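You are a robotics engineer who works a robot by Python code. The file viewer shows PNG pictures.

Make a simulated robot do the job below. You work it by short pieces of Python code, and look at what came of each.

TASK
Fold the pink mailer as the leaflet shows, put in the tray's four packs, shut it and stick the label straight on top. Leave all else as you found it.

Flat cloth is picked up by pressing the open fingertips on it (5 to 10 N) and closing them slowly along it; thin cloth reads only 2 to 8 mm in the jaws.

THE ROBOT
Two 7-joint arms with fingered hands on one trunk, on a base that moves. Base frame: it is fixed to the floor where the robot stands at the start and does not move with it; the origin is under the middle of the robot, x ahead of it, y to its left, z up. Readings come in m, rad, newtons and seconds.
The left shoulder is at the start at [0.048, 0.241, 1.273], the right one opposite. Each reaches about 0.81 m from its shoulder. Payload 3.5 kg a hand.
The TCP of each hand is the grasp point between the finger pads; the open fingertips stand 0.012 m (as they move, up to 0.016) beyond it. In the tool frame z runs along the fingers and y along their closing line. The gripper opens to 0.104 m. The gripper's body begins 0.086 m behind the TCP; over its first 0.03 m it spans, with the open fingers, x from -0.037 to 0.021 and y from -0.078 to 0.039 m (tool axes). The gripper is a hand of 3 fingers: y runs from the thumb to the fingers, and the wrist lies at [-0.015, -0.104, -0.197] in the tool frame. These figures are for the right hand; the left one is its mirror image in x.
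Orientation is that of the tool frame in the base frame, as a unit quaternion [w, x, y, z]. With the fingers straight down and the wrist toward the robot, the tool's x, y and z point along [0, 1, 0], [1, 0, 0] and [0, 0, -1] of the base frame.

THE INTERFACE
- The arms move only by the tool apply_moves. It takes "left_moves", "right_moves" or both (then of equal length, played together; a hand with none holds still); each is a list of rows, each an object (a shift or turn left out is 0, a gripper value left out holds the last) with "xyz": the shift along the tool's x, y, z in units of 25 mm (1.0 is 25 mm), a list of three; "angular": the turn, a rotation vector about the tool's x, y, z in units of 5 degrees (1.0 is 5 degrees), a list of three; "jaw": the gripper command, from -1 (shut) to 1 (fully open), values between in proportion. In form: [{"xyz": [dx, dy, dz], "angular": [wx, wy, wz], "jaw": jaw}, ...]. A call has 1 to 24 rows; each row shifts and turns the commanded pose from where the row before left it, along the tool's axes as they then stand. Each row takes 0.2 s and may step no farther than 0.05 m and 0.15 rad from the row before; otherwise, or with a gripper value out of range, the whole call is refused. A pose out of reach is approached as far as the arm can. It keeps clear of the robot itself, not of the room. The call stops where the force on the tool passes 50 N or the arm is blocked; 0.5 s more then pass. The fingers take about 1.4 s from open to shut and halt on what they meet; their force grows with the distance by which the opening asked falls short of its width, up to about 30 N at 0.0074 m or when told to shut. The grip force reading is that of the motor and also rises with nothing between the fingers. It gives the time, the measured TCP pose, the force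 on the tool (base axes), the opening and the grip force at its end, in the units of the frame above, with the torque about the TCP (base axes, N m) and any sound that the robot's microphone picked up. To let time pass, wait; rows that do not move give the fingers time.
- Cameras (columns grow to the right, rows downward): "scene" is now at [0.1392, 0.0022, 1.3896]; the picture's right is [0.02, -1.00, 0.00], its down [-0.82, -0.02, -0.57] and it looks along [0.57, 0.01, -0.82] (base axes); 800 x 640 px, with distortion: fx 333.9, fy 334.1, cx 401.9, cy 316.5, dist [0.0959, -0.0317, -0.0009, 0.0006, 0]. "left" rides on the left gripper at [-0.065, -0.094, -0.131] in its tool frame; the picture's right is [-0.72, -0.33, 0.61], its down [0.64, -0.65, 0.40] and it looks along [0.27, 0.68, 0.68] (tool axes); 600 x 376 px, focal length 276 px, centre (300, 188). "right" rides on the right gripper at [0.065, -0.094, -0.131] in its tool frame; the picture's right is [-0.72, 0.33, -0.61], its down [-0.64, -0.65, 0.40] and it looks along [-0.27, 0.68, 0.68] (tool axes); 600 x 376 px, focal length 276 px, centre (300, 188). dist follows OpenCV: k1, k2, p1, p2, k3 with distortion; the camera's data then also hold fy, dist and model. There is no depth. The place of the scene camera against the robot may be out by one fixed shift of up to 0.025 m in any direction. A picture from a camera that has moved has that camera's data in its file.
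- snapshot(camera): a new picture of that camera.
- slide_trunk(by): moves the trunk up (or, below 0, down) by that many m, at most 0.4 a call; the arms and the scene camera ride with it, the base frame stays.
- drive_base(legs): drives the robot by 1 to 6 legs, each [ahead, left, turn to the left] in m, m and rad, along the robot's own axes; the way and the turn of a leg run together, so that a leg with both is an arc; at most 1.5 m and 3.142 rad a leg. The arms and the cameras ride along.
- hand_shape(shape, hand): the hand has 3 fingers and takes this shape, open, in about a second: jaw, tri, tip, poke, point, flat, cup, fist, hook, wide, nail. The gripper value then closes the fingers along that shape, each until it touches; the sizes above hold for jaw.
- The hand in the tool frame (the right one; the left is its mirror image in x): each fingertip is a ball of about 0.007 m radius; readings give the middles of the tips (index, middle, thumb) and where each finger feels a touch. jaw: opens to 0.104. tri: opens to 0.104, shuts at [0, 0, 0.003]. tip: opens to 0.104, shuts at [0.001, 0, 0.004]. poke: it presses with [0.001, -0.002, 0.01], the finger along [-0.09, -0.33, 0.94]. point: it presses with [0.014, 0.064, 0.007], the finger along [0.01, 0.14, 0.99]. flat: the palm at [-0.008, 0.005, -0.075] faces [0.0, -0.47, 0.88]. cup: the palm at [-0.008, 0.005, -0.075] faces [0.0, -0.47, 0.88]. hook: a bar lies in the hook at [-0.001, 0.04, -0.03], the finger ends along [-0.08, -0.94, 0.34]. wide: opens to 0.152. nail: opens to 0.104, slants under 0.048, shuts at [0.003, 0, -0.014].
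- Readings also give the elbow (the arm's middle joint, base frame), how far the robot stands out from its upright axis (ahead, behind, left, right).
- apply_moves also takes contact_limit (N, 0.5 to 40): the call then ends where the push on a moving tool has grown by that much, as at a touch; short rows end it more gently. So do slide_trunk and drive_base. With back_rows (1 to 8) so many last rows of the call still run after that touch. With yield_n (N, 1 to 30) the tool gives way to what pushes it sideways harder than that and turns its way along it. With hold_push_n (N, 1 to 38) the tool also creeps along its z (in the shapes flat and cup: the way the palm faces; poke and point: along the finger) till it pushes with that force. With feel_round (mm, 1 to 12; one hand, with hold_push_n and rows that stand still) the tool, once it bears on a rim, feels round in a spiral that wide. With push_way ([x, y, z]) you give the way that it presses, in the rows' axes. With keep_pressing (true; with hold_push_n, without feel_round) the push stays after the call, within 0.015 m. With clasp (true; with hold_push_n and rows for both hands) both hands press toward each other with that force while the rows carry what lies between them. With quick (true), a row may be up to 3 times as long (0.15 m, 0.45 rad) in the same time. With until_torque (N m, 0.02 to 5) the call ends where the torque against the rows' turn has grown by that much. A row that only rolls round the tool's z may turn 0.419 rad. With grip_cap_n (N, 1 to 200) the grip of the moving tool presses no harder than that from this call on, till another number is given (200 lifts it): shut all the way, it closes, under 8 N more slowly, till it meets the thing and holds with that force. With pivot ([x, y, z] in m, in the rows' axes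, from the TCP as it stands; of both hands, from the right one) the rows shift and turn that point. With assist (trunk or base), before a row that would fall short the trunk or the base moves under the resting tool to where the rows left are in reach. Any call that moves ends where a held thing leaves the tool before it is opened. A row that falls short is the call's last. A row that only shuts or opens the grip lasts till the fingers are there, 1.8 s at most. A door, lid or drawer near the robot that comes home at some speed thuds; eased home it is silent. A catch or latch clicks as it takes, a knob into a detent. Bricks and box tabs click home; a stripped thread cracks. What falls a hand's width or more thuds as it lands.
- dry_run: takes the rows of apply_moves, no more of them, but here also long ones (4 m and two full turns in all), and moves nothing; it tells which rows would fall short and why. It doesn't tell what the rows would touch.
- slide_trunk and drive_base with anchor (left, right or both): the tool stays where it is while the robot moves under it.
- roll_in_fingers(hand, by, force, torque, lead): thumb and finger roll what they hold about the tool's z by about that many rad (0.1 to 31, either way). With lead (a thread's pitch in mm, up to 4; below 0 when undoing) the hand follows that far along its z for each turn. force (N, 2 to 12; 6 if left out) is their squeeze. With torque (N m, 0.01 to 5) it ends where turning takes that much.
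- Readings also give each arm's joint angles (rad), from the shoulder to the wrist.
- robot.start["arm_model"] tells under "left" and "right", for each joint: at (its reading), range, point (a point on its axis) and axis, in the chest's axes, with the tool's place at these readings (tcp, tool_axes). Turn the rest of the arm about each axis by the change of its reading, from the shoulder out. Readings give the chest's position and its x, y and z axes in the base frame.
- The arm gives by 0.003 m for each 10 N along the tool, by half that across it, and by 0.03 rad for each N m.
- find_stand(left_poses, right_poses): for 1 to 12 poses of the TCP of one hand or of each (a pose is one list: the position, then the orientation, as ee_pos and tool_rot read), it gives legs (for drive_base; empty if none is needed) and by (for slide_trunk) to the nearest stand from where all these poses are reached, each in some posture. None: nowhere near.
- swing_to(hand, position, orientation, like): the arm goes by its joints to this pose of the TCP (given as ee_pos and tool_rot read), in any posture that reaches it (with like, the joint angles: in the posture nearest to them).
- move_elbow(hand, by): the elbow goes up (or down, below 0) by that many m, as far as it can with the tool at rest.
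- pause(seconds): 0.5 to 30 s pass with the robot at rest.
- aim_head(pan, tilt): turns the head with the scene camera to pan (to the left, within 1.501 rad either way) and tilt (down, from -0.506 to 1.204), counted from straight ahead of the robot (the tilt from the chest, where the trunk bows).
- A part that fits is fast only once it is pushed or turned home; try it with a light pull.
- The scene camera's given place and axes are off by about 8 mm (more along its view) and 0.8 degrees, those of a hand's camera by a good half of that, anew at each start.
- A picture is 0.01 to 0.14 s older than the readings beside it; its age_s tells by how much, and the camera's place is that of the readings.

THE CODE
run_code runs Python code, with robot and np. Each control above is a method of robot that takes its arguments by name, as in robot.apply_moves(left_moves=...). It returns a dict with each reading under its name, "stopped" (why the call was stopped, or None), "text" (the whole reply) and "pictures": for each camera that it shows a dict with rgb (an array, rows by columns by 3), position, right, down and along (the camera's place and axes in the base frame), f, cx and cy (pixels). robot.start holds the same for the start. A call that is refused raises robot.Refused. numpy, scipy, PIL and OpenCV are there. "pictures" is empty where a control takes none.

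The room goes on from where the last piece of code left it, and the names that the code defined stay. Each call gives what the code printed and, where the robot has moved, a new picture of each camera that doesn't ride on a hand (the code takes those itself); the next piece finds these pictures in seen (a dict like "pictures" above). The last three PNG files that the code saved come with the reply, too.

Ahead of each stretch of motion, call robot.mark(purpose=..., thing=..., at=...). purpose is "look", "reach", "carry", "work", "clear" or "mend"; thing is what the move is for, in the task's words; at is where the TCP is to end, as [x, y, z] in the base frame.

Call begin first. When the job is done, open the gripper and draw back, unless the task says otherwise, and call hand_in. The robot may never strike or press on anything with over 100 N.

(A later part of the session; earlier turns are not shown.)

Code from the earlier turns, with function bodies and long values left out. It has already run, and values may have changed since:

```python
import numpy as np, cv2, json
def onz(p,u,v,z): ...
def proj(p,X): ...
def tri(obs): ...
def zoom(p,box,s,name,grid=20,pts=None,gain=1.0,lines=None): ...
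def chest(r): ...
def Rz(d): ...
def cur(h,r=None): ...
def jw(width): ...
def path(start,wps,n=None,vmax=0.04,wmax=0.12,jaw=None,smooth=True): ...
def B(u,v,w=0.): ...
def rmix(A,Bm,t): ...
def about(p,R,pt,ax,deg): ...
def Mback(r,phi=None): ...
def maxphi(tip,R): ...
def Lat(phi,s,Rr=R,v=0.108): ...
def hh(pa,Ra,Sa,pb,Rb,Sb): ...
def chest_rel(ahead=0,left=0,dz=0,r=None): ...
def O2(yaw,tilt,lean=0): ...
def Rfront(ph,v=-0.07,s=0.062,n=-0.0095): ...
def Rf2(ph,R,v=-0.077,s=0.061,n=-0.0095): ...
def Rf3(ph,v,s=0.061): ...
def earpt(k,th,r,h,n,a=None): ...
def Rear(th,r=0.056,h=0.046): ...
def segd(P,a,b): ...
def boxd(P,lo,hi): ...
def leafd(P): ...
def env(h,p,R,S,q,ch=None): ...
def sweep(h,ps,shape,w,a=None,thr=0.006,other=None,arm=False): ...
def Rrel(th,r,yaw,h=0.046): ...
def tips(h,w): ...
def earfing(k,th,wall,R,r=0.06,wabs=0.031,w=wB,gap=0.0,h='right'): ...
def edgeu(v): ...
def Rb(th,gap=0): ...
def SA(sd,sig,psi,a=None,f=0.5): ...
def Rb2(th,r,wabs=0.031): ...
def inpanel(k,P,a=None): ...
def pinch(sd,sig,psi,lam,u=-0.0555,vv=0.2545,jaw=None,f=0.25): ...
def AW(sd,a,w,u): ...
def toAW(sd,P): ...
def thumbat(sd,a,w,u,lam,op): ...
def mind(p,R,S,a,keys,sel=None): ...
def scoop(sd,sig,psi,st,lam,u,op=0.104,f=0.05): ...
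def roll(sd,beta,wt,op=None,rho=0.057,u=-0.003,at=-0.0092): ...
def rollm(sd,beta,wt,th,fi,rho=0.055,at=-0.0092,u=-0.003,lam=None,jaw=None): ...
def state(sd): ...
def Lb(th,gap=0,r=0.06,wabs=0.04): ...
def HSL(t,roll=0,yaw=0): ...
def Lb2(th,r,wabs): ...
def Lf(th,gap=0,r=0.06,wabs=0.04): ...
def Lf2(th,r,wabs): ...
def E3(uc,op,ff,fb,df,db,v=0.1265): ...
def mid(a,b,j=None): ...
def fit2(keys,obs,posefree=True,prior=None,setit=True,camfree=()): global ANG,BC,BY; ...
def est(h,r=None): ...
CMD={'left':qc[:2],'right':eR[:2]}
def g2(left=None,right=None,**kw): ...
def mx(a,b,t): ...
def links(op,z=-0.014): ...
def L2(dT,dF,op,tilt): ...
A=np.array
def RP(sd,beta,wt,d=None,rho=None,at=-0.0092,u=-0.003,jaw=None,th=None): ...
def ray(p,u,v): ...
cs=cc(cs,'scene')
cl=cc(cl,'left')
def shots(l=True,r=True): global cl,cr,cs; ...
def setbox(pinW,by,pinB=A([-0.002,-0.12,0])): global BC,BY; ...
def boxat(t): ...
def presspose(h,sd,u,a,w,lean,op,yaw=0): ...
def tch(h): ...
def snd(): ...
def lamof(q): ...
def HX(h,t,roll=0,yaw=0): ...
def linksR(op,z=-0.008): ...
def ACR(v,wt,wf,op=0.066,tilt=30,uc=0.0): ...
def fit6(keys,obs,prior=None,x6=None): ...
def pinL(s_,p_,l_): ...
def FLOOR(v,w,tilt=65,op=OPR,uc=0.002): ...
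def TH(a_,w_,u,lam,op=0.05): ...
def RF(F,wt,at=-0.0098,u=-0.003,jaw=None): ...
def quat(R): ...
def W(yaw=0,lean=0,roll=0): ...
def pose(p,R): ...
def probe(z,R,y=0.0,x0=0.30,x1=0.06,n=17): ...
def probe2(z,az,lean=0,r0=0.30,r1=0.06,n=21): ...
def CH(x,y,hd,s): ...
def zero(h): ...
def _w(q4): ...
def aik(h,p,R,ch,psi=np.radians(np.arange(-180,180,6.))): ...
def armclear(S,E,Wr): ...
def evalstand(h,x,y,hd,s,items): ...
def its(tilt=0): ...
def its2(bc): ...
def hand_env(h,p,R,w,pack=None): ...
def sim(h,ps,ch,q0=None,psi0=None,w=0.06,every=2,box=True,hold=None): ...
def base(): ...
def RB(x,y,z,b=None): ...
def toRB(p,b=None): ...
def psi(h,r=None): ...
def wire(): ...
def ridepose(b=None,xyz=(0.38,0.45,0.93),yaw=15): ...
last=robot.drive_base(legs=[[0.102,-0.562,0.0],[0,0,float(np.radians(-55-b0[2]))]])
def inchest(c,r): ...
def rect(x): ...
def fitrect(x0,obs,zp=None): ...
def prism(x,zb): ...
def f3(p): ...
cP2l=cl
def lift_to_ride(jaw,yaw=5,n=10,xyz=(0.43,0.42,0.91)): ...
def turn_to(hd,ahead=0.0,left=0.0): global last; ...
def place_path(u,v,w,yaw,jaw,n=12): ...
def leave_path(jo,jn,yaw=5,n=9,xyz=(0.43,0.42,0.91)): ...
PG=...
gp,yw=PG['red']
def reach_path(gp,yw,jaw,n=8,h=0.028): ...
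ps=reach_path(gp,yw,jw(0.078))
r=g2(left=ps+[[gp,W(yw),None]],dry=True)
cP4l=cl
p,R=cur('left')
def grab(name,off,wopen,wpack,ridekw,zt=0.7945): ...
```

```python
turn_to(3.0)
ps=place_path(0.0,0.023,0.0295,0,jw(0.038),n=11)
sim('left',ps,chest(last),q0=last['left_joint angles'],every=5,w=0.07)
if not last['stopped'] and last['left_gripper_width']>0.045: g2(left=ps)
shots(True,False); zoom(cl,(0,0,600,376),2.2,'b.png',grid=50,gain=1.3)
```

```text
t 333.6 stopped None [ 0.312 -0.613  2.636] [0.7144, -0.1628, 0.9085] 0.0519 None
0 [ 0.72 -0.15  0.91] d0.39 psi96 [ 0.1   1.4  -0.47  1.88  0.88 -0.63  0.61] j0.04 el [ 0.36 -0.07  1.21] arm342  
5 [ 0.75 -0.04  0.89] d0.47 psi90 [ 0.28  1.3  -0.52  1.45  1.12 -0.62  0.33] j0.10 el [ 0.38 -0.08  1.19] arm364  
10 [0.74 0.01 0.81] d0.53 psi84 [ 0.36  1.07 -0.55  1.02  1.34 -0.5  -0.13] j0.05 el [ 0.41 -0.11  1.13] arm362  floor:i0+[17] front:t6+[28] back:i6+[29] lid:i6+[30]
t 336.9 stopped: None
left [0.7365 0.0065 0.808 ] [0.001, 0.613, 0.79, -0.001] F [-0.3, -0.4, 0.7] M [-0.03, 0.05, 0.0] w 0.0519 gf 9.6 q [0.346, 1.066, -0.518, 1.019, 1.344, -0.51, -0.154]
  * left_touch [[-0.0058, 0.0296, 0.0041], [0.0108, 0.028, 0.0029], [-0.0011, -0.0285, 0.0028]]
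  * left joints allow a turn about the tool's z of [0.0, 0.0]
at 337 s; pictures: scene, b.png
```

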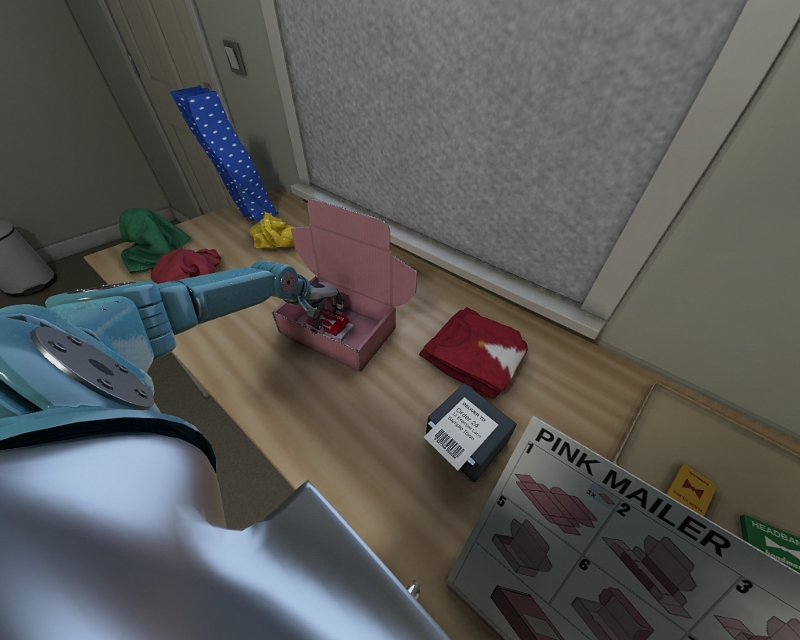

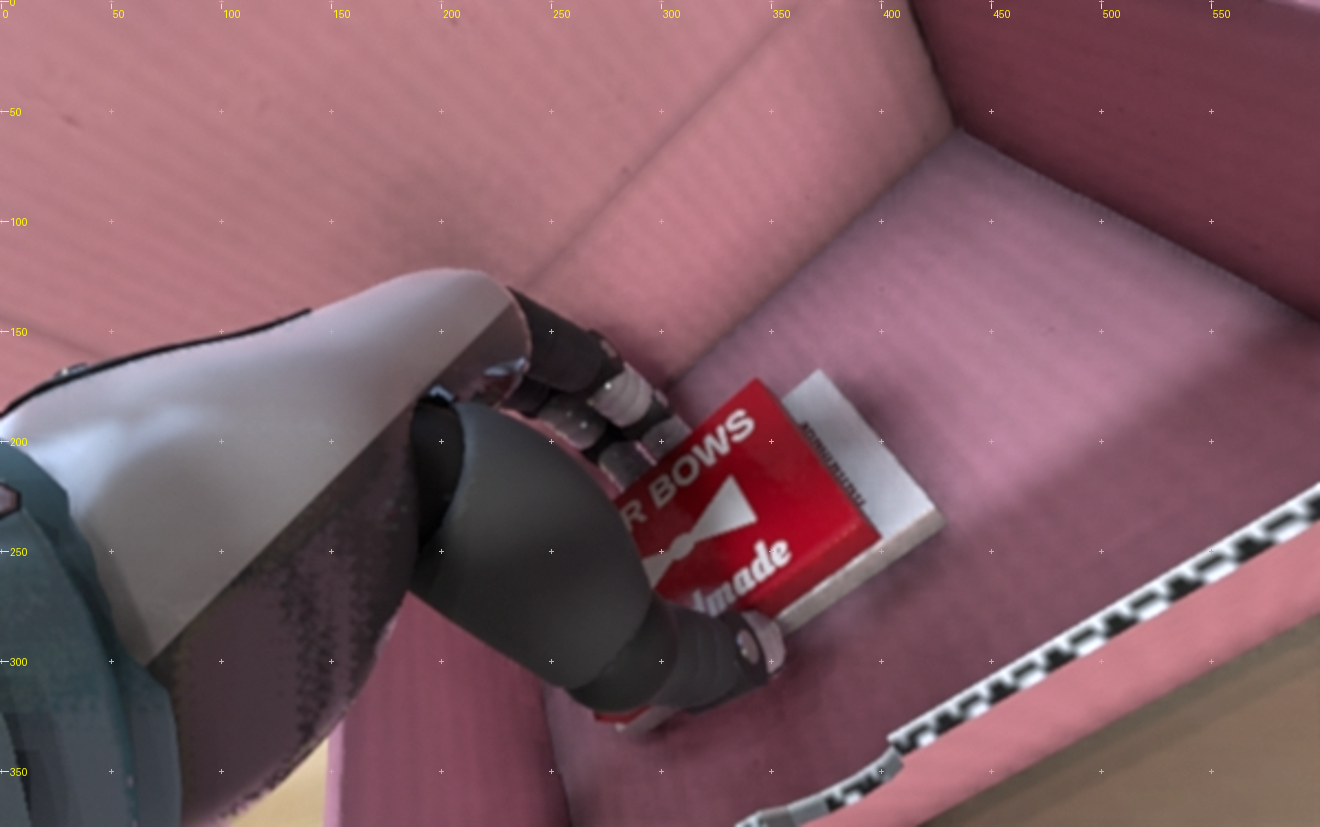

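```python
lv=leave_path(jw(0.074),jw(0.074),yaw=-10,xyz=(0.43,0.42,0.91),n=8)
robot.mark(purpose='clear',thing='red pack',at=f3(lv[-1][0]))
g2(left=[lv[0]]+lv)
gp,yw=PG['yellow']; gp=A([0.914,-0.749,0.797])
if not last['stopped']:
    robot.mark(purpose='reach',thing='yellow pack',at=f3(gp))
    turn_to(-55)
    ps=reach_path(gp,yw,jw(0.072),n=7)
    q=sim('left',ps+[[gp,W(yw),None]],chest(last),q0=last['left_joint angles'],every=2,box=False)
    r=g2(left=ps+[[gp,W(yw),None]],dry=True)
    if 'every row' in r['text'] and not last['stopped']:
        g2(left=ps); print(psi('left'),last['left_elbow'])
shots(True,False); cP6l=cl
zoom(cl,(150,60,550,376),3,'b.png',grid=20,gain=1.4)
```

```text
t 340.5 stopped: None
left [ 0.7206 -0.1735  0.9102] [0.002, 0.752, 0.659, 0.002] F [0.1, -0.4, 0.3] M [0.01, 0.0, 0.01] w 0.073 gf 0.1 q [0.138, 1.386, -0.483, 1.885, 0.995, -0.616, 0.403]
  * left joints allow a turn about the tool's z of [0.0, -2.618]
t 343.6 stopped None [  0.314  -0.61  -55.577] [0.9011, -0.7277, 0.9107] 0.073 None
0 [ 0.9  -0.73  0.91] d0.39 psi93 [ 0.13  1.37 -0.47  1.86  1.07 -0.61  0.28] j0.11 el [ 0.8  -0.38  1.2 ] arm139  
2 [ 0.91 -0.74  0.89] d0.42 psi88 [ 0.22  1.28 -0.51  1.71  1.34 -0.63 -0.2 ] j0.24 el [ 0.8  -0.39  1.18] arm125  
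4 [ 0.91 -0.74  0.87] d0.45 psi83 [ 0.3   1.17 -0.52  1.55  1.54 -0.74 -0.62] j0.20 el [ 0.79 -0.41  1.15] arm105  
6 [ 0.91 -0.75  0.82] d0.49 psi78 [ 0.35  1.04 -0.55  1.36  1.6  -0.77 -0.88] j0.09 el [ 0.79 -0.43  1.12] arm75  
7 [ 0.91 -0.75  0.8 ] d0.50 psi77 [ 0.36  0.97 -0.57  1.26  1.62 -0.75 -0.96] j0.10 el [ 0.78 -0.44  1.1 ] arm61  
every row is in reach
left fingertips at the last pose, as now bent (base frame): [[0.905, -0.794, 0.793], [0.922, -0.794, 0.794], [0.918, -0.706, 0.794]]
t 345.3 stopped: None
left [ 0.9137 -0.75    0.825 ] [0.0, 0.999, -0.04, -0.001] F [0.9, -0.3, 0.0] M [0.01, 0.02, 0.0] w 0.0717 gf 0.1 q [0.365, 1.044, -0.574, 1.356, 1.618, -0.761, -0.878]
  * left joints allow a turn about the tool's z of [1.222, -0.175]
(79, 0.488) [0.7861, -0.4339, 1.1236]
at 345 s; pictures: scene, b.png
```

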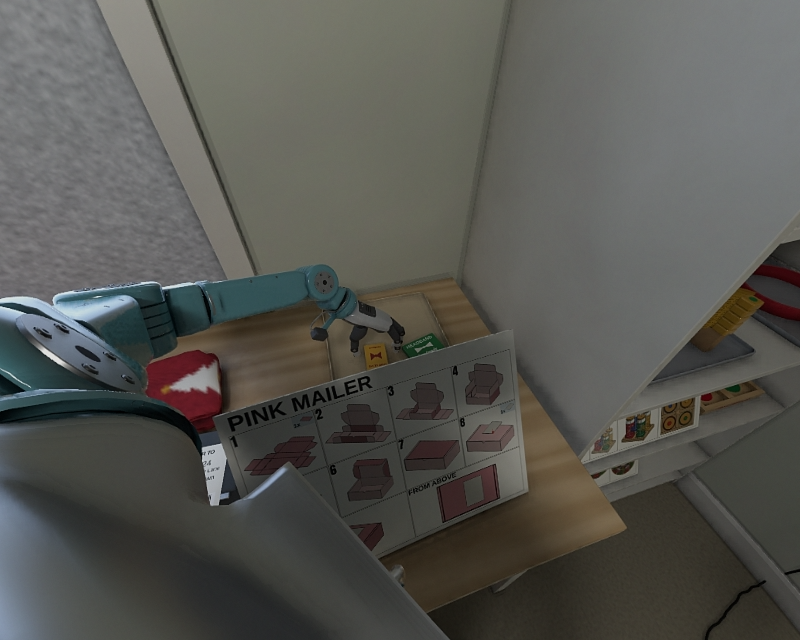

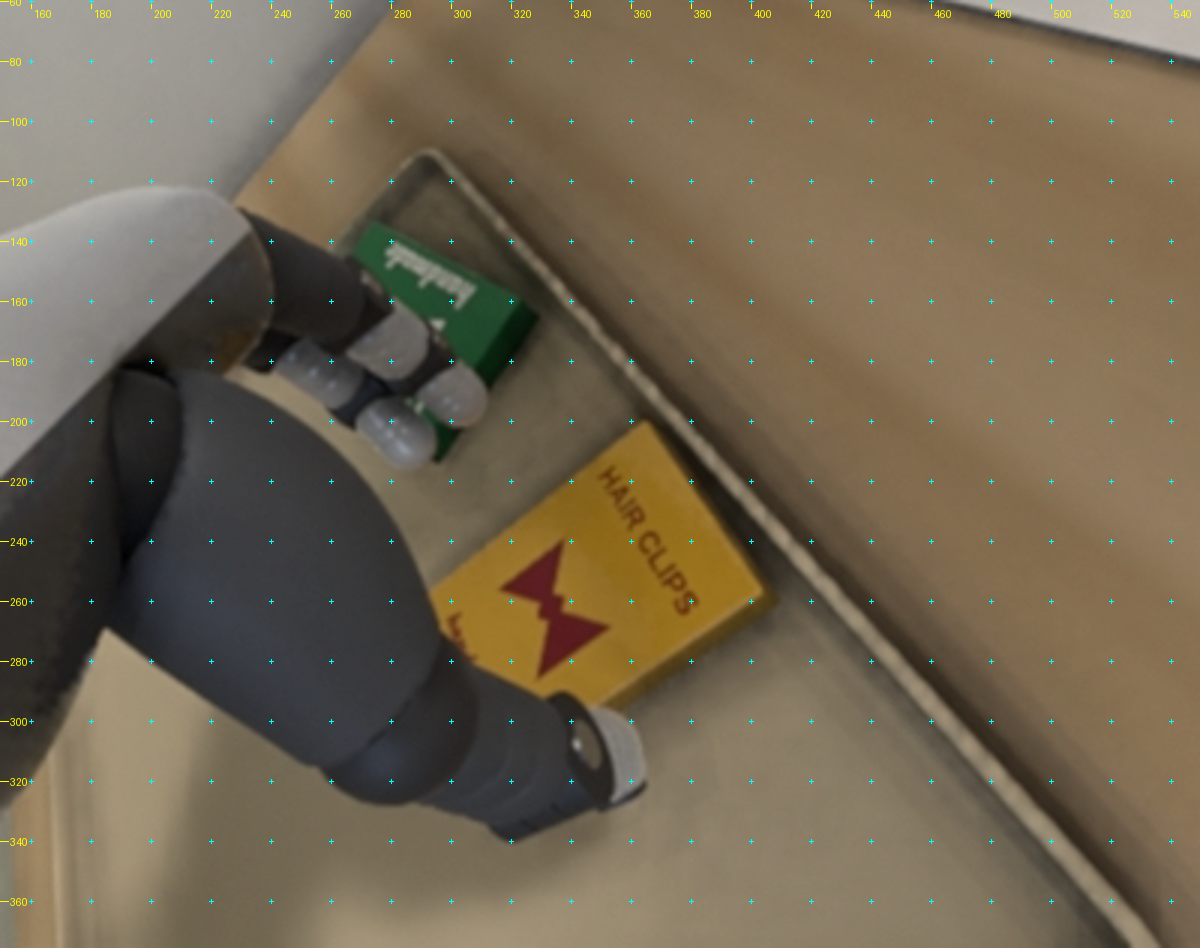

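```python
p,R=cur('left')
Xb=onz(cl,409,261.5,0.7848)
zs=np.arange(0.785,0.8,0.0005); e=[np.linalg.norm(proj(cl,[[*Xb[:2],z]])[0]-(404,256)) for z in zs]; zt=zs[np.argmin(e)]; print('top',zt)
T=[R.T@(onz(cl,*px,zt)-p) for px in((365.5,200),(404,256),(334,262))]; print(np.round(T,4))
off=(float(np.clip(T[2][0],-0.006,0.006))-0.001,float((T[0][1]+T[1][1])/2))
def grab(name,off,wopen,wpack,ridekw,zt=0.7945,dz=0.0003):
    p,R=cur('left'); gp=p+R@A([off[0],off[1],0]); gp[2]=zt; R=CMD['left'][1]
    ps=path(CMD['left'],[[gp+[0,0,0.018],R],[gp,R]],n=4,smooth=False,jaw=jw(wopen) if wopen else None)
    g2(left=ps,contact_limit=2.5)
    z=last['left_ee_pos'][2]
    if z>0.7990: print('stopped high'); return False
    p=cur('left')[0]+[0,0,dz]; CMD['left']=[cur('left')[0],R]
    g2(left=[[p,R,jw(wpack-0.016)]]*2,grip_cap_n=10)
    if not(wpack-0.01<last['left_gripper_width']<wpack+0.006 and last['left_finger_force']>6): print('grip odd'); return False
    ps=lift_to_ride(jw(wpack-0.016),**ridekw); sim('left',ps,chest(last),q0=last['left_joint angles'],every=3,box=False)
    robot.mark(purpose='carry',thing=name+' pack',at=f3(B(0,0.025,0.04)))
    g2(left=ps); return True
if abs(off[1])<0.008: ok=grab('yellow',off,None,0.050,dict(yaw=-8,xyz=(0.43,0.42,0.91),n=9),zt=0.794,dz=-0.0003)
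shots(True,False); cP7l=cl
zoom(cl,(150,60,550,376),3,'b.png',grid=20,gain=1.4)
```

```text
top 0.7954999999999989
[[-0.036   0.0229  0.0296]
 [-0.0354 -0.025   0.0296]
 [ 0.0069 -0.0008  0.0295]]
t 347.4 stopped: stopped in row 4 (left hand): the force on the tool changed by as much as was asked; the commanded pose now lies on the row's line, as far along as the tool got
left [ 0.9189 -0.7514  0.797 ] [0.001, 0.999, -0.039, 0.0] F [0.2, 0.4, 2.3] M [-0.04, -0.02, 0.03] w 0.0716 gf 0.1 q [0.386, 0.956, -0.574, 1.22, 1.632, -0.761, -0.993]
  * left_touch [None, [0.009, 0.0431, 0.0125], None]
  * left joints allow a turn about the tool's z of [0.873, -0.175]
  * stopped in row 4 (left hand) the force on the tool changed by as much as was asked; the commanded pose now lies on the row's line, as far along as the tool got
t 348.9 stopped: None
left [ 0.9196 -0.7512  0.7949] [0.0, 0.999, -0.039, 0.0] F [-0.2, 0.5, 1.3] M [0.0, 0.01, 0.04] w 0.0455 gf 9.9 q [0.384, 0.958, -0.574, 1.218, 1.634, -0.763, -0.995]
  * left_touch [[-0.0067, 0.0277, 0.0057], [0.0118, 0.025, 0.0039], [-0.0003, -0.0248, 0.0027]]
  * left joints allow a turn about the tool's z of [0.873, -0.175]
0 [ 0.92 -0.75  0.81] d0.50 psi77 [ 0.38  0.99 -0.57  1.28  1.62 -0.77 -0.94] j0.06 el [ 0.78 -0.44  1.11] arm66  
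3 [ 0.91 -0.74  0.89] d0.44 psi84 [ 0.26  1.22 -0.48  1.63  1.46 -0.71 -0.42] j0.20 el [ 0.8  -0.4   1.16] arm115  
6 [ 0.91 -0.73  0.9 ] d0.40 psi88 [ 0.11  1.3  -0.4   1.81  1.13 -0.66  0.14] j0.19 el [ 0.79 -0.38  1.18] arm132  
8 [ 0.9  -0.73  0.91] d0.39 psi88 [ 0.01  1.32 -0.3   1.89  0.96 -0.7   0.4 ] j0.08 el [ 0.79 -0.37  1.19] arm131  
t 351.2 stopped: None
left [ 0.9051 -0.7275  0.9088] [0.0, 0.974, 0.227, 0.002] F [-0.6, 0.4, -0.3] M [0.02, 0.0, 0.03] w 0.045 gf 9.6 q [0.129, 1.379, -0.471, 1.887, 0.955, -0.634, 0.457]
  * left_touch [[-0.0062, 0.0254, 0.0043], [0.0108, 0.0248, 0.0041], [0.0001, -0.0246, 0.0031]]
  * left joints allow a turn about the tool's z of [0.175, -2.618]
at 351 s; pictures: scene, b.png
```

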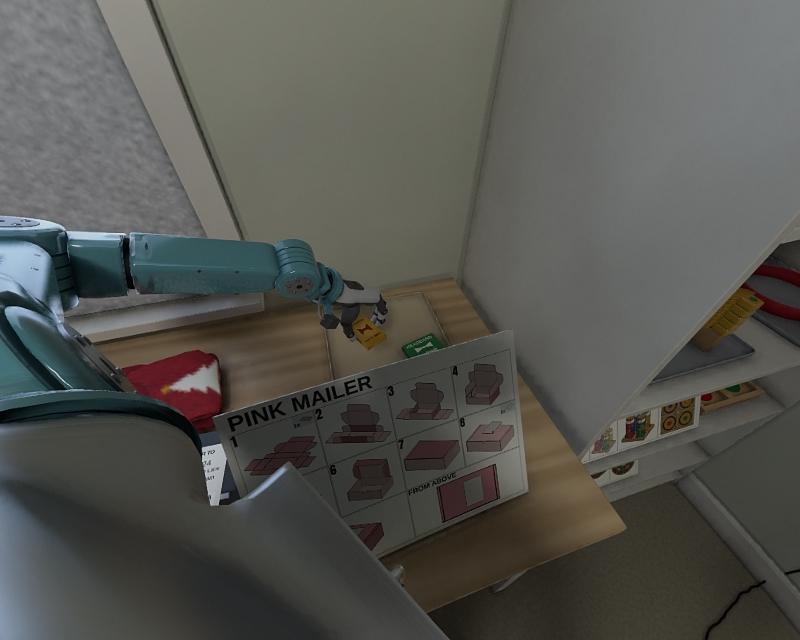

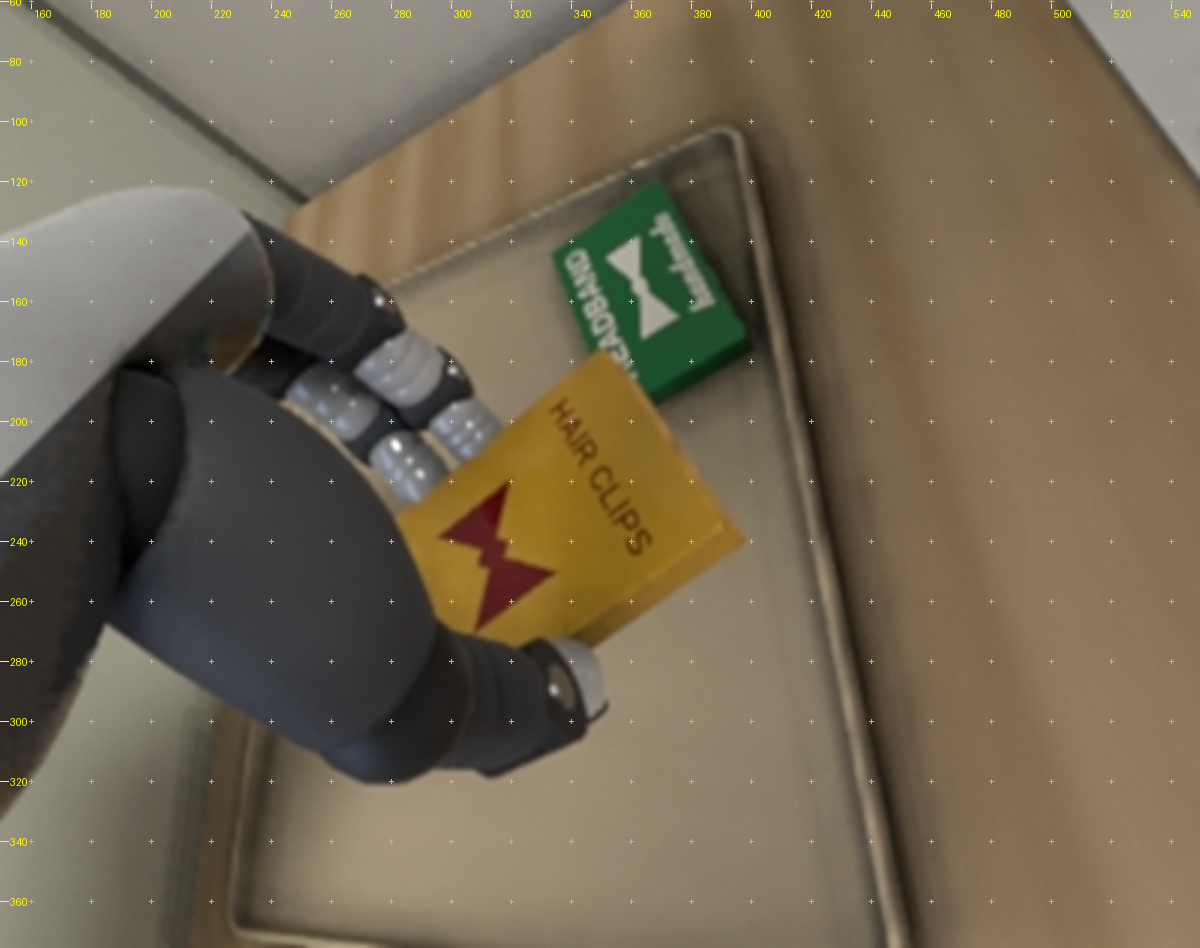

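```python
turn_to(3.0)
ps=place_path(0.0,0.024,0.042,0,jw(0.034),n=10)
sim('left',ps,chest(last),q0=last['left_joint angles'],every=5,w=0.07)
if not last['stopped'] and last['left_gripper_width']>0.04: g2(left=ps)
shots(True,False); zoom(cl,(0,0,600,376),2.2,'b.png',grid=50,gain=1.3)
# green geometry
for nm,cam,px,z in(('gFR',cP4l,(419.5,187),0.798),('gNR',cP4l,(510.5,136.5),0.798),('gFL',cP4l,(515,344),0.798),('gFR',cP7l,(333.5,143.5),0.798),('gNR',cP7l,(369,119.5),0.798),('gNL',cP7l,(398,169),0.798),('gNR',cP6l,(274,133.5),0.798),('gNL',cP6l,(323.5,158.5),0.798),('rimcorner',cP7l,(393,103),0.795),('rim',cP7l,(290,153),0.795),('rim',cP7l,(427,280),0.795),('rimfoot',cP7l,(340,136),0.785)):
    print(nm,onz(cam,*px,z).round(4))
```

```text
t 354.2 stopped None [ 0.313 -0.613  2.979] [0.7196, -0.1691, 0.909] 0.0449 None
0 [ 0.72 -0.16  0.91] d0.40 psi93 [ 0.13  1.37 -0.46  1.85  0.98 -0.63  0.43] j0.04 el [ 0.36 -0.08  1.2 ] arm344  
5 [ 0.75 -0.03  0.89] d0.48 psi87 [ 0.26  1.27 -0.45  1.42  1.14 -0.65  0.26] j0.10 el [ 0.38 -0.08  1.18] arm364  
9 [0.74 0.01 0.82] d0.53 psi83 [ 0.34  1.09 -0.5   1.07  1.31 -0.54 -0.1 ] j0.05 el [ 0.4  -0.11  1.13] arm364  floor:i0+[30] front:t5+[30] back:m6+[30] lid:m6+[30]
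t 356.6 stopped: None
left [0.7372 0.007  0.8217] [0.001, 0.613, 0.79, 0.001] F [-0.7, 0.4, -0.7] M [0.01, -0.01, 0.01] w 0.0449 gf 10.2 q [0.325, 1.087, -0.482, 1.068, 1.307, -0.539, -0.11]
  * left_touch [[-0.0052, 0.025, 0.0039], [0.0107, 0.025, 0.0033], [-0.0003, -0.0247, 0.0036]]
  * left joints allow a turn about the tool's z of [0.0, 0.0]
gFR [ 0.9545 -0.9009  0.798 ]
gNR [ 0.9029 -0.9156  0.798 ]
gFL [ 0.9312 -0.816   0.798 ]
gFR [ 0.9516 -0.8977  0.798 ]
gNR [ 0.9009 -0.9104  0.798 ]
gNL [ 0.8777 -0.8307  0.798 ]
gNR [ 0.9032 -0.9106  0.798 ]
gNL [ 0.8796 -0.8281  0.798 ]
rimcorner [ 0.8707 -0.9215  0.795 ]
rim [ 1.0277 -0.9173  0.795 ]
rim [ 0.8715 -0.7212  0.795 ]
rimfoot [ 0.9486 -0.917   0.785 ]
at 357 s; pictures: scene, b.png
```

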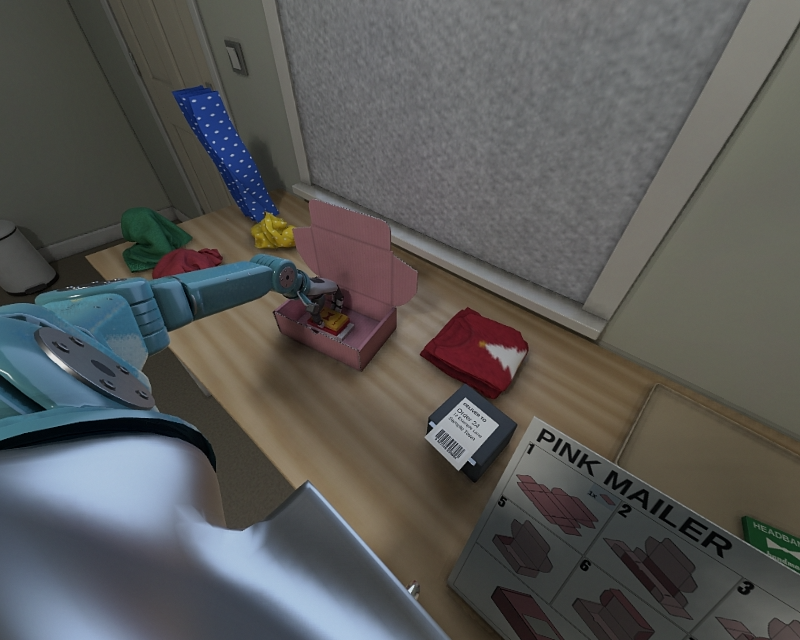

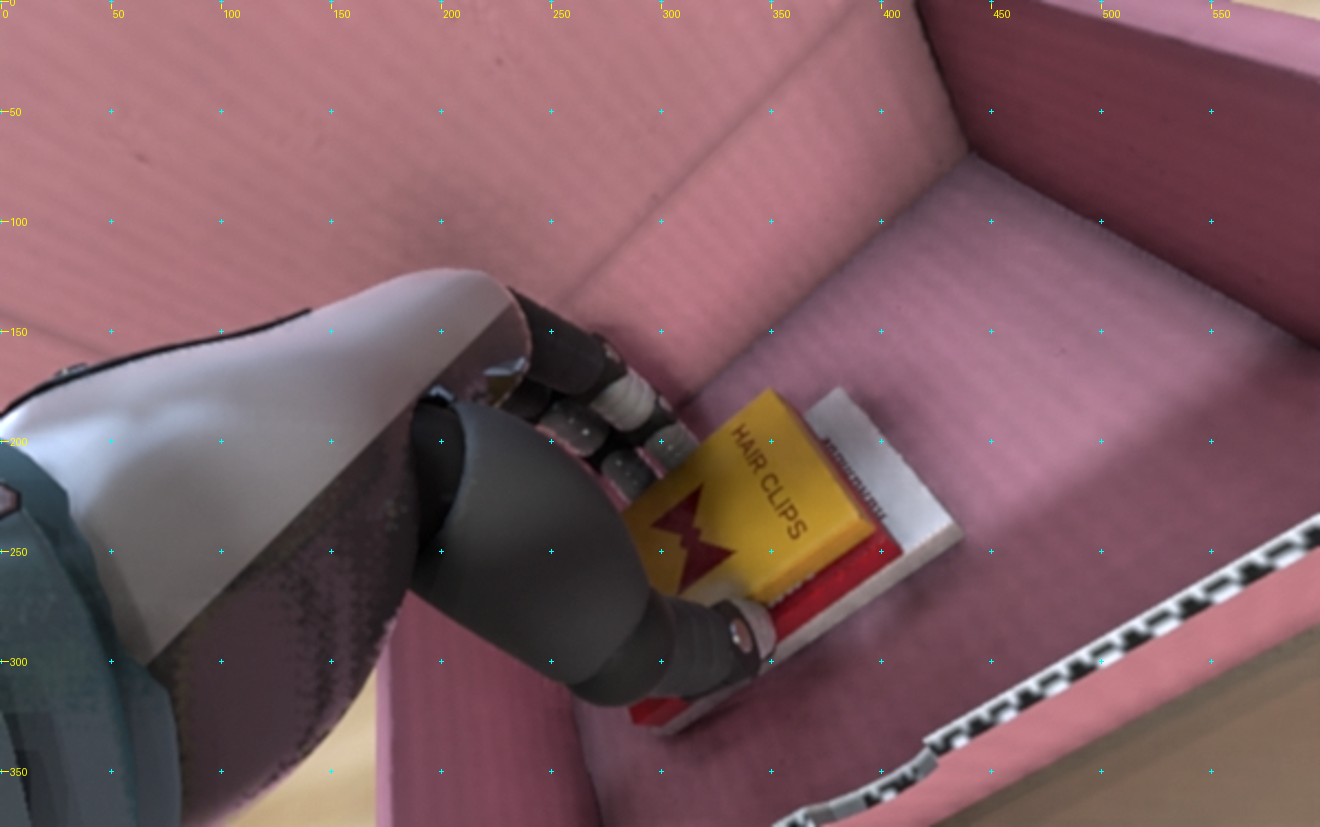

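```python
gc=A([0.9162,-0.8635,0.797]); gyw=15.3
gp=gc+Rz(gyw)@A([0.004,-0.023,0]); print(gp)
for ry,xyz in((10,(0.43,0.42,0.91)),):
  lv=leave_path(jw(0.068),jw(0.068),yaw=ry,xyz=xyz,n=8)
  q=sim('left',lv,chest(last),q0=last['left_joint angles'],every=9)
  for hd in(-50,-56,-62):
    b=(*base()[:2],hd); print(hd)
    rp=ridepose(b,xyz=xyz,yaw=ry)
    ps=[rp]+path(rp[:2],[[A([0.945,-0.80,0.89]),rmix(rp[1],W(gyw),0.55)],[gp+[0.005,0.01,0.06],W(gyw)],[gp,W(gyw)]],n=12,jaw=jw(0.068))
    sim('left',ps,CH(*b,0.0),q0=q,every=3,box=False)
```

```text
[ 0.9261 -0.8846  0.797 ]
0 [0.74 0.01 0.82] d0.53 psi81 [ 0.33  1.08 -0.47  1.07  1.29 -0.55 -0.11] j0.02 el [ 0.4  -0.11  1.13] arm364  floor:i0+[30] front:t3+[25] back:i6+[26] lid:i6+[26]
9 [ 0.72 -0.17  0.91] d0.37 psi83 [ 0.05  1.24 -0.32  1.98  0.64 -0.93  0.87] j0.05 el [ 0.36 -0.09  1.16] arm300  
-50
0 [ 0.91 -0.67  0.91] d0.37 psi83 [ 0.05  1.24 -0.31  1.98  0.64 -0.93  0.86] j0.01 el [ 0.76 -0.33  1.16] arm106  
3 [ 0.93 -0.74  0.9 ] d0.40 psi60 [ 0.36  0.88 -0.42  1.83  0.4  -1.27  0.96] j0.13 el [ 0.75 -0.41  1.09] arm55  
5 [ 0.94 -0.79  0.89] d0.44 psi49 [ 0.55  0.67 -0.51  1.62  0.23 -1.41  1.07] j0.11 el [ 0.75 -0.48  1.07] arm8  
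6 [ 0.94 -0.81  0.89] d0.46 psi45 [ 0.61  0.56 -0.52  1.51  0.14 -1.46  1.14] j0.11 el [ 0.74 -0.52  1.06] arm-4  
7 [ 0.94 -0.83  0.88] d0.48 psi42 [ 0.67  0.48 -0.55  1.4   0.06 -1.5   1.22] j0.10 el [ 0.74 -0.55  1.06] arm-11  
8 [ 0.94 -0.84  0.87] d0.50 psi39 [ 0.72  0.39 -0.56  1.28 -0.01 -1.52  1.31] j0.13 el [ 0.73 -0.58  1.06] arm-16 leaf68 
9 [ 0.93 -0.86  0.86] d0.52 psi36 [ 0.78  0.29 -0.57  1.12 -0.07 -1.53  1.4 ] j0.15 el [ 0.72 -0.61  1.07] arm-24 leaf61 
10 [ 0.93 -0.88  0.85] d0.54 psi34 [ 0.84  0.21 -0.59  0.94 -0.11 -1.49  1.49] j0.18 el [ 0.71 -0.64  1.07] arm-24 leaf57 
11 [ 0.93 -0.88  0.81] d0.56 psi34 [ 0.87  0.16 -0.61  0.75 -0.13 -1.36  1.54] j0.19 el [ 0.7  -0.65  1.08] arm-26 leaf61 
12 [ 0.93 -0.88  0.8 ] d0.57 psi34 [ 0.9   0.11 -0.62  0.62 -0.14 -1.27  1.58] j0.14 el [ 0.69 -0.67  1.08] arm-27 leaf66 
-56
0 [ 0.9  -0.74  0.91] d0.37 psi83 [ 0.05  1.24 -0.31  1.98  0.64 -0.93  0.86] j0.01 el [ 0.79 -0.38  1.16] arm109 leaf59 
3 [ 0.92 -0.77  0.9 ] d0.39 psi67 [ 0.27  1.01 -0.4   1.86  0.45 -1.21  1.02] j0.10 el [ 0.78 -0.43  1.11] arm69  
6 [ 0.94 -0.81  0.89] d0.44 psi54 [ 0.49  0.76 -0.48  1.64  0.24 -1.44  1.2 ] j0.09 el [ 0.77 -0.5   1.07] arm21  
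7 [ 0.94 -0.82  0.88] d0.46 psi49 [ 0.55  0.66 -0.51  1.55  0.16 -1.5   1.28] j0.10 el [ 0.76 -0.53  1.06] arm8  
8 [ 0.94 -0.84  0.87] d0.47 psi47 [ 0.62  0.57 -0.54  1.44  0.09 -1.55  1.37] j0.11 el [ 0.75 -0.56  1.06] arm-0 leaf70 
9 [ 0.93 -0.86  0.86] d0.50 psi43 [ 0.69  0.48 -0.57  1.31  0.04 -1.59  1.46] j0.13 el [ 0.74 -0.59  1.06] arm-6 leaf62 
10 [ 0.93 -0.88  0.85] d0.52 psi40 [ 0.75  0.39 -0.58  1.15 -0.01 -1.59  1.54] j0.16 el [ 0.73 -0.63  1.06] arm-13 leaf57 
11 [ 0.93 -0.88  0.82] d0.54 psi40 [ 0.76  0.34 -0.61  0.99 -0.04 -1.47  1.59] j0.16 el [ 0.72 -0.64  1.06] arm-25 leaf60 
12 [ 0.93 -0.88  0.8 ] d0.55 psi40 [ 0.77  0.3  -0.63  0.89 -0.05 -1.4   1.61] j0.10 el [ 0.72 -0.65  1.06] arm-30 leaf66 
-62
0 [ 0.89 -0.8   0.91] d0.37 psi83 [ 0.05  1.24 -0.31  1.98  0.64 -0.93  0.86] j0.01 el [ 0.81 -0.43  1.16] arm102 leaf42 
3 [ 0.91 -0.8   0.9 ] d0.38 psi72 [ 0.13  1.08 -0.3   1.9   0.48 -1.16  1.05] j0.09 el [ 0.8  -0.45  1.13] arm75 leaf61 
6 [ 0.94 -0.8   0.89] d0.42 psi61 [ 0.29  0.91 -0.35  1.75  0.32 -1.39  1.25] j0.08 el [ 0.79 -0.49  1.09] arm44  
7 [ 0.94 -0.82  0.88] d0.43 psi56 [ 0.38  0.81 -0.39  1.67  0.23 -1.49  1.32] j0.11 el [ 0.78 -0.52  1.07] arm26  
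8 [ 0.94 -0.84  0.87] d0.45 psi51 [ 0.46  0.71 -0.43  1.58  0.15 -1.56  1.4 ] j0.10 el [ 0.77 -0.55  1.06] arm12  
9 [ 0.93 -0.86  0.86] d0.47 psi47 [ 0.54  0.62 -0.45  1.46  0.08 -1.62  1.48] j0.12 el [ 0.76 -0.59  1.06] arm-0 leaf63 
10 [ 0.93 -0.87  0.86] d0.49 psi42 [ 0.62  0.52 -0.47  1.32  0.01 -1.65  1.55] j0.14 el [ 0.75 -0.62  1.06] arm-10 leaf57 
11 [ 0.93 -0.88  0.82] d0.52 psi42 [ 0.63  0.47 -0.51  1.17 -0.02 -1.54  1.6 ] j0.15 el [ 0.73 -0.63  1.05] arm-20 leaf60 
12 [ 0.93 -0.88  0.8 ] d0.53 psi42 [ 0.64  0.44 -0.53  1.08 -0.03 -1.47  1.63] j0.09 el [ 0.73 -0.64  1.05] arm-23 leaf66
at 357 s; pictures: none, as the robot has not moved
```

```python
lv=leave_path(jw(0.070),jw(0.102),yaw=-10,xyz=(0.43,0.425,0.91),n=8)
robot.mark(purpose='clear',thing='yellow pack',at=f3(lv[-1][0]))
g2(left=[lv[0]]+lv)
yw=-74.7; gp=gc+W(yw)@A([0.010,-0.005,0])
if not last['stopped']:
    robot.mark(purpose='reach',thing='green pack',at=f3(gp))
    turn_to(-62)
    p,R=CMD['left']
    ps=path([p,R],[[gp+(p-gp)*A([0.2,0.2,0.55]),W(yw)],[gp+[0,0,0.024],W(yw)]],n=6,jaw=jw(0.102))
    q=sim('left',ps+[[gp,W(yw),None]],chest(last),q0=last['left_joint angles'],every=2,box=False)
    r=g2(left=ps+[[gp,W(yw),None]],dry=True)
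    if 'every row' in r['text'] and not last['stopped']:
        g2(left=ps); print(psi('left'),last['left_elbow'],last['left_fingertips'])
shots(True,False); cP8l=cl
zoom(cl,(200,100,500,376),4,'b.png',grid=20,gain=1.5)
zoom(cs,(320,290,460,390),8,'a.png',grid=10,gain=1.5)
```

```text
t 360.3 stopped: None
left [ 0.723  -0.1665  0.9125] [-0.002, 0.749, 0.663, 0.003] F [0.4, -0.3, 0.4] M [0.01, 0.0, -0.01] w 0.0971 gf 0.1 q [0.131, 1.365, -0.447, 1.868, 1.011, -0.648, 0.367]
  * left joints allow a turn about the tool's z of [2.967, -2.793]
t 363.5 stopped None [  0.313  -0.613 -61.02 ] [0.8939, -0.7832, 0.9108] 0.0971 None
0 [ 0.9  -0.79  0.9 ] d0.40 psi88 [ 0.18  1.3  -0.47  1.82  1.03 -0.67  0.3 ] j0.07 el [ 0.82 -0.43  1.18] arm121  
2 [ 0.91 -0.83  0.87] d0.45 psi78 [ 0.36  1.11 -0.55  1.6   1.07 -0.73  0.06] j0.11 el [ 0.81 -0.47  1.14] arm84  
4 [ 0.92 -0.85  0.83] d0.48 psi74 [ 0.47  0.97 -0.63  1.38  1.1  -0.68 -0.09] j0.10 el [ 0.8  -0.5   1.11] arm61  
6 [ 0.92 -0.86  0.8 ] d0.51 psi72 [ 0.49  0.89 -0.66  1.24  1.13 -0.62 -0.2 ] j0.09 el [ 0.79 -0.52  1.09] arm46  
every row is in reach
left fingertips at the last pose, as now bent (base frame): [[0.935, -0.913, 0.795], [0.951, -0.909, 0.794], [0.91, -0.799, 0.796]]
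t 365.2 stopped: None
left [ 0.9233 -0.8562  0.8198] [-0.001, 0.991, 0.134, 0.002] F [-0.2, -0.5, 0.1] M [0.01, 0.0, -0.01] w 0.0971 gf 0.1 q [0.466, 0.908, -0.606, 1.318, 1.086, -0.684, -0.147]
  * left joints allow a turn about the tool's z of [0.873, -2.443]
(70, 0.493) [0.7898, -0.5143, 1.0996] [[-0.0065, 0.0577, 0.0026], [0.011, 0.0582, 0.0048], [0.0004, -0.0587, 0.0021]]
at 365 s; pictures: scene, b.png, a.png
```

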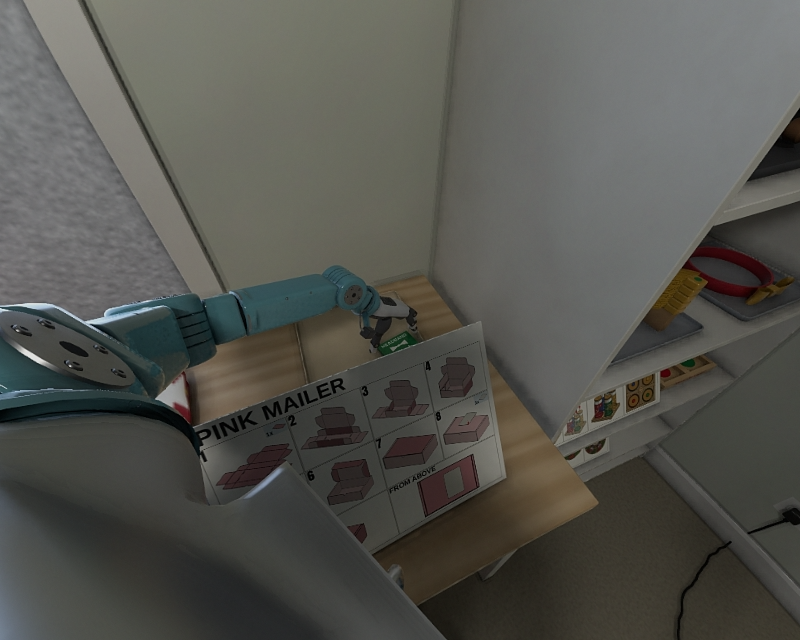

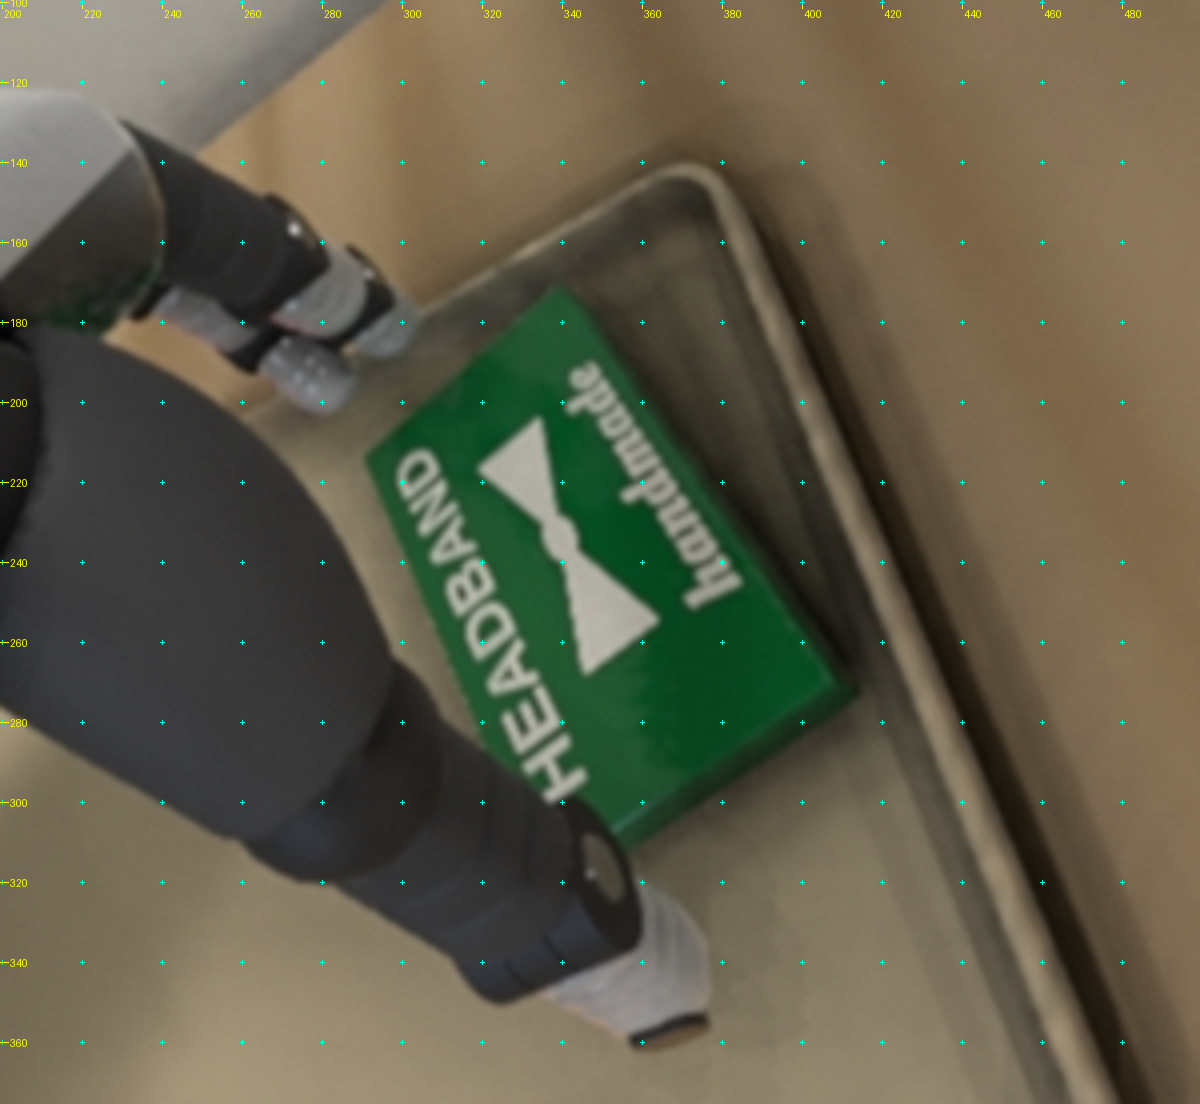

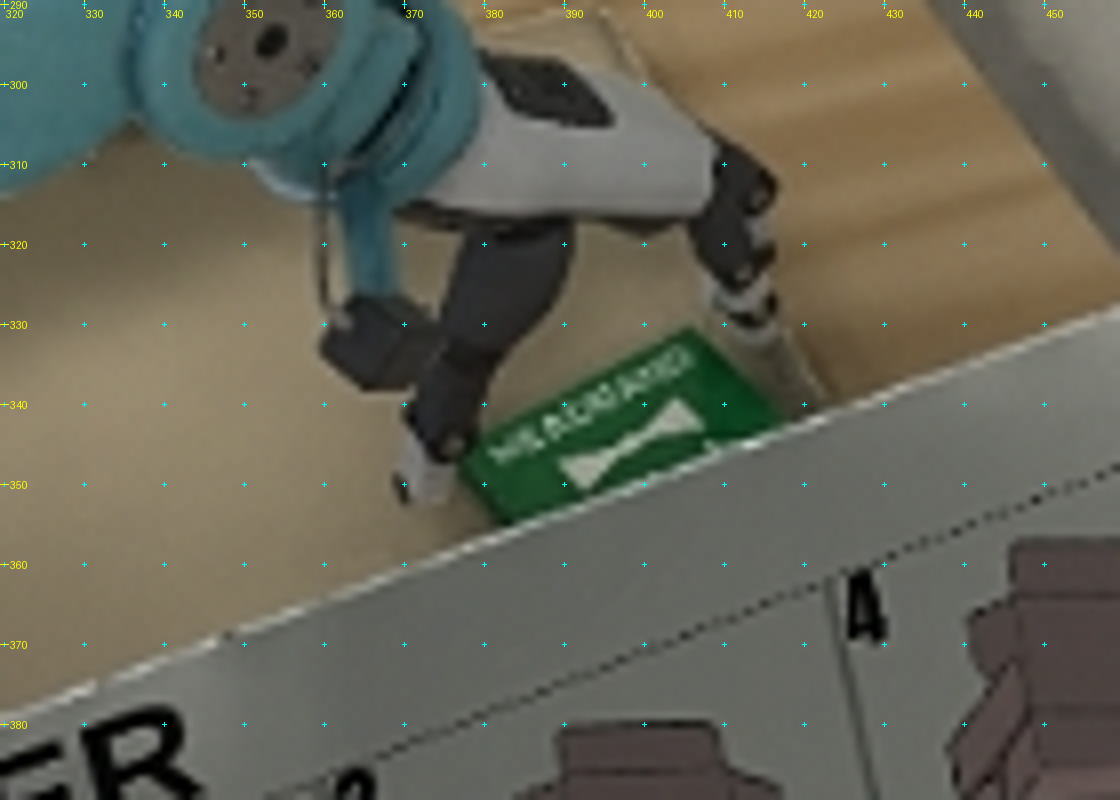

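```python
p,R=cur('left')
Xb=onz(cl,414.5,272.5,0.7848)
zs=np.arange(0.785,0.805,0.0005); e=[np.linalg.norm(proj(cl,[[*Xb[:2],z]])[0]-(407,268.5)) for z in zs]; zt=zs[np.argmin(e)]; print('top',zt,min(e))
print('rim tri',tri([(cl,372,142),(cP7l,393,103)]),tri([(cl,372,142),(cP6l,293,110)]))
print('NR tri',tri([(cl,339,171),(cP7l,369,119.5),(cP6l,274,133.5)]))
for nm,px,z in(('FR',(290,214),0.798),('NR',(339,171),0.798),('NL',(407,268.5),0.798),('Lside',(353,307),0.798),('rim',(305,178),0.796),('rim',(260,203),0.796),('rim',(360,146),0.796),('rim',(305,178),0.80),('foot',(360,160),0.785),('foot',(312,187),0.785)):
    X=onz(cl,*px,z); print(nm,X.round(4),(R.T@(X-p)).round(4))
print(proj(cl,[p+R@A(t) for t in last['left_fingertips']]))
```

```text
top 0.7974999999999987 0.12883402942041736
rim tri (array([ 0.8796, -0.9544,  0.7613]), [0.0005, 0.0005]) (array([ 0.8732, -0.931 ,  0.7877]), [0.0012, 0.0012])
NR tri (array([ 0.9039, -0.9164,  0.7937]), [0.0011, 0.0017, 0.0006])
FR [ 0.9536 -0.9     0.798 ] [0.0175 0.0503 0.0218]
NR [ 0.9029 -0.9141  0.798 ] [-0.0352  0.0504  0.0216]
NL [ 0.8798 -0.831   0.798 ] [-0.0354 -0.0358  0.0217]
Lside [ 0.9171 -0.82    0.798 ] [ 0.0035 -0.0365  0.0219]
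rim [ 0.9347 -0.927   0.796 ] [-0.0079  0.0713  0.0237]
rim [ 0.9875 -0.9283  0.796 ] [0.0427 0.0866 0.0239]
rim [ 0.882  -0.9269  0.796 ] [-0.0587  0.0573  0.0235]
rim [ 0.9323 -0.9235  0.8   ] [-0.0093  0.0673  0.0197]
foot [ 0.8887 -0.9239  0.785 ] [-0.0515  0.0561  0.0345]
foot [ 0.9361 -0.9237  0.785 ] [-0.0058  0.0685  0.0347]
[[293.2885 179.0769]
 [278.8802 194.3988]
 [359.7866 343.6741]]
at 365 s; pictures: none, as the robot has not moved
```

```python
ok=grab('green',(-0.001,0.0017),None,0.086,dict(yaw=-5,xyz=(0.43,0.425,0.91),n=9),zt=0.794,dz=0.0)
shots(True,False); cP9l=cl
zoom(cl,(150,60,550,376),3,'b.png',grid=20,gain=1.4)
```

```text
t 367.1 stopped: stopped in row 4 (left hand): the force on the tool changed by as much as was asked; the commanded pose now lies on the row's line, as far along as the tool got
left [ 0.9243 -0.8587  0.796 ] [0.0, 0.991, 0.134, 0.002] F [-0.3, -0.6, 0.9] M [-0.04, -0.03, 0.0] w 0.0971 gf 0.1 q [0.473, 0.859, -0.618, 1.229, 1.103, -0.641, -0.213]
  * left_touch [None, [0.007, 0.0611, 0.0124], None]
  * left joints allow a turn about the tool's z of [0.873, -2.269]
  * stopped in row 4 (left hand) the force on the tool changed by as much as was asked; the commanded pose now lies on the row's line, as far along as the tool got
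t 368.6 stopped: None
left [ 0.9239 -0.8569  0.796 ] [0.001, 0.991, 0.133, 0.002] F [0.0, -0.7, 2.1] M [-0.13, -0.07, 0.03] w 0.088 gf 9.9 q [0.468, 0.862, -0.616, 1.236, 1.101, -0.637, -0.209]
  * left_mean force [0.13, -0.07, 0.96]
  * left_touch [[-0.0046, 0.0468, 0.0018], [0.0094, 0.0504, 0.0075], [0.0003, -0.043, 0.0018]]
  * right_mean force [-0.06, 0.17, -0.03]
  * left joints allow a turn about the tool's z of [0.873, -2.269]
0 [ 0.92 -0.86  0.81] d0.50 psi69 [ 0.47  0.87 -0.6   1.26  1.1  -0.67 -0.2 ] j0.03 el [ 0.79 -0.52  1.09] arm44  
3 [ 0.92 -0.84  0.86] d0.46 psi72 [ 0.4   1.01 -0.53  1.51  1.04 -0.76  0.  ] j0.09 el [ 0.8  -0.49  1.12] arm66  
6 [ 0.9  -0.81  0.9 ] d0.41 psi81 [ 0.22  1.2  -0.43  1.77  0.98 -0.76  0.29] j0.12 el [ 0.81 -0.44  1.16] arm102  
8 [ 0.89 -0.78  0.91] d0.39 psi88 [ 0.05  1.32 -0.34  1.89  0.91 -0.72  0.48] j0.07 el [ 0.81 -0.42  1.19] arm124 leaf66 
t 370.8 stopped: None
left [ 0.8911 -0.7828  0.9102] [-0.001, 0.979, 0.205, 0.001] F [-0.3, 0.2, 0.0] M [0.02, 0.02, 0.0] w 0.0879 gf 9.7 q [0.086, 1.339, -0.396, 1.899, 0.899, -0.7, 0.511]
  * left_touch [[-0.0066, 0.0464, 0.0011], [0.011, 0.0464, 0.0039], [0.0, -0.043, 0.0013]]
  * left joints allow a turn about the tool's z of [3.142, -1.571]
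at 371 s; pictures: scene, b.png
```

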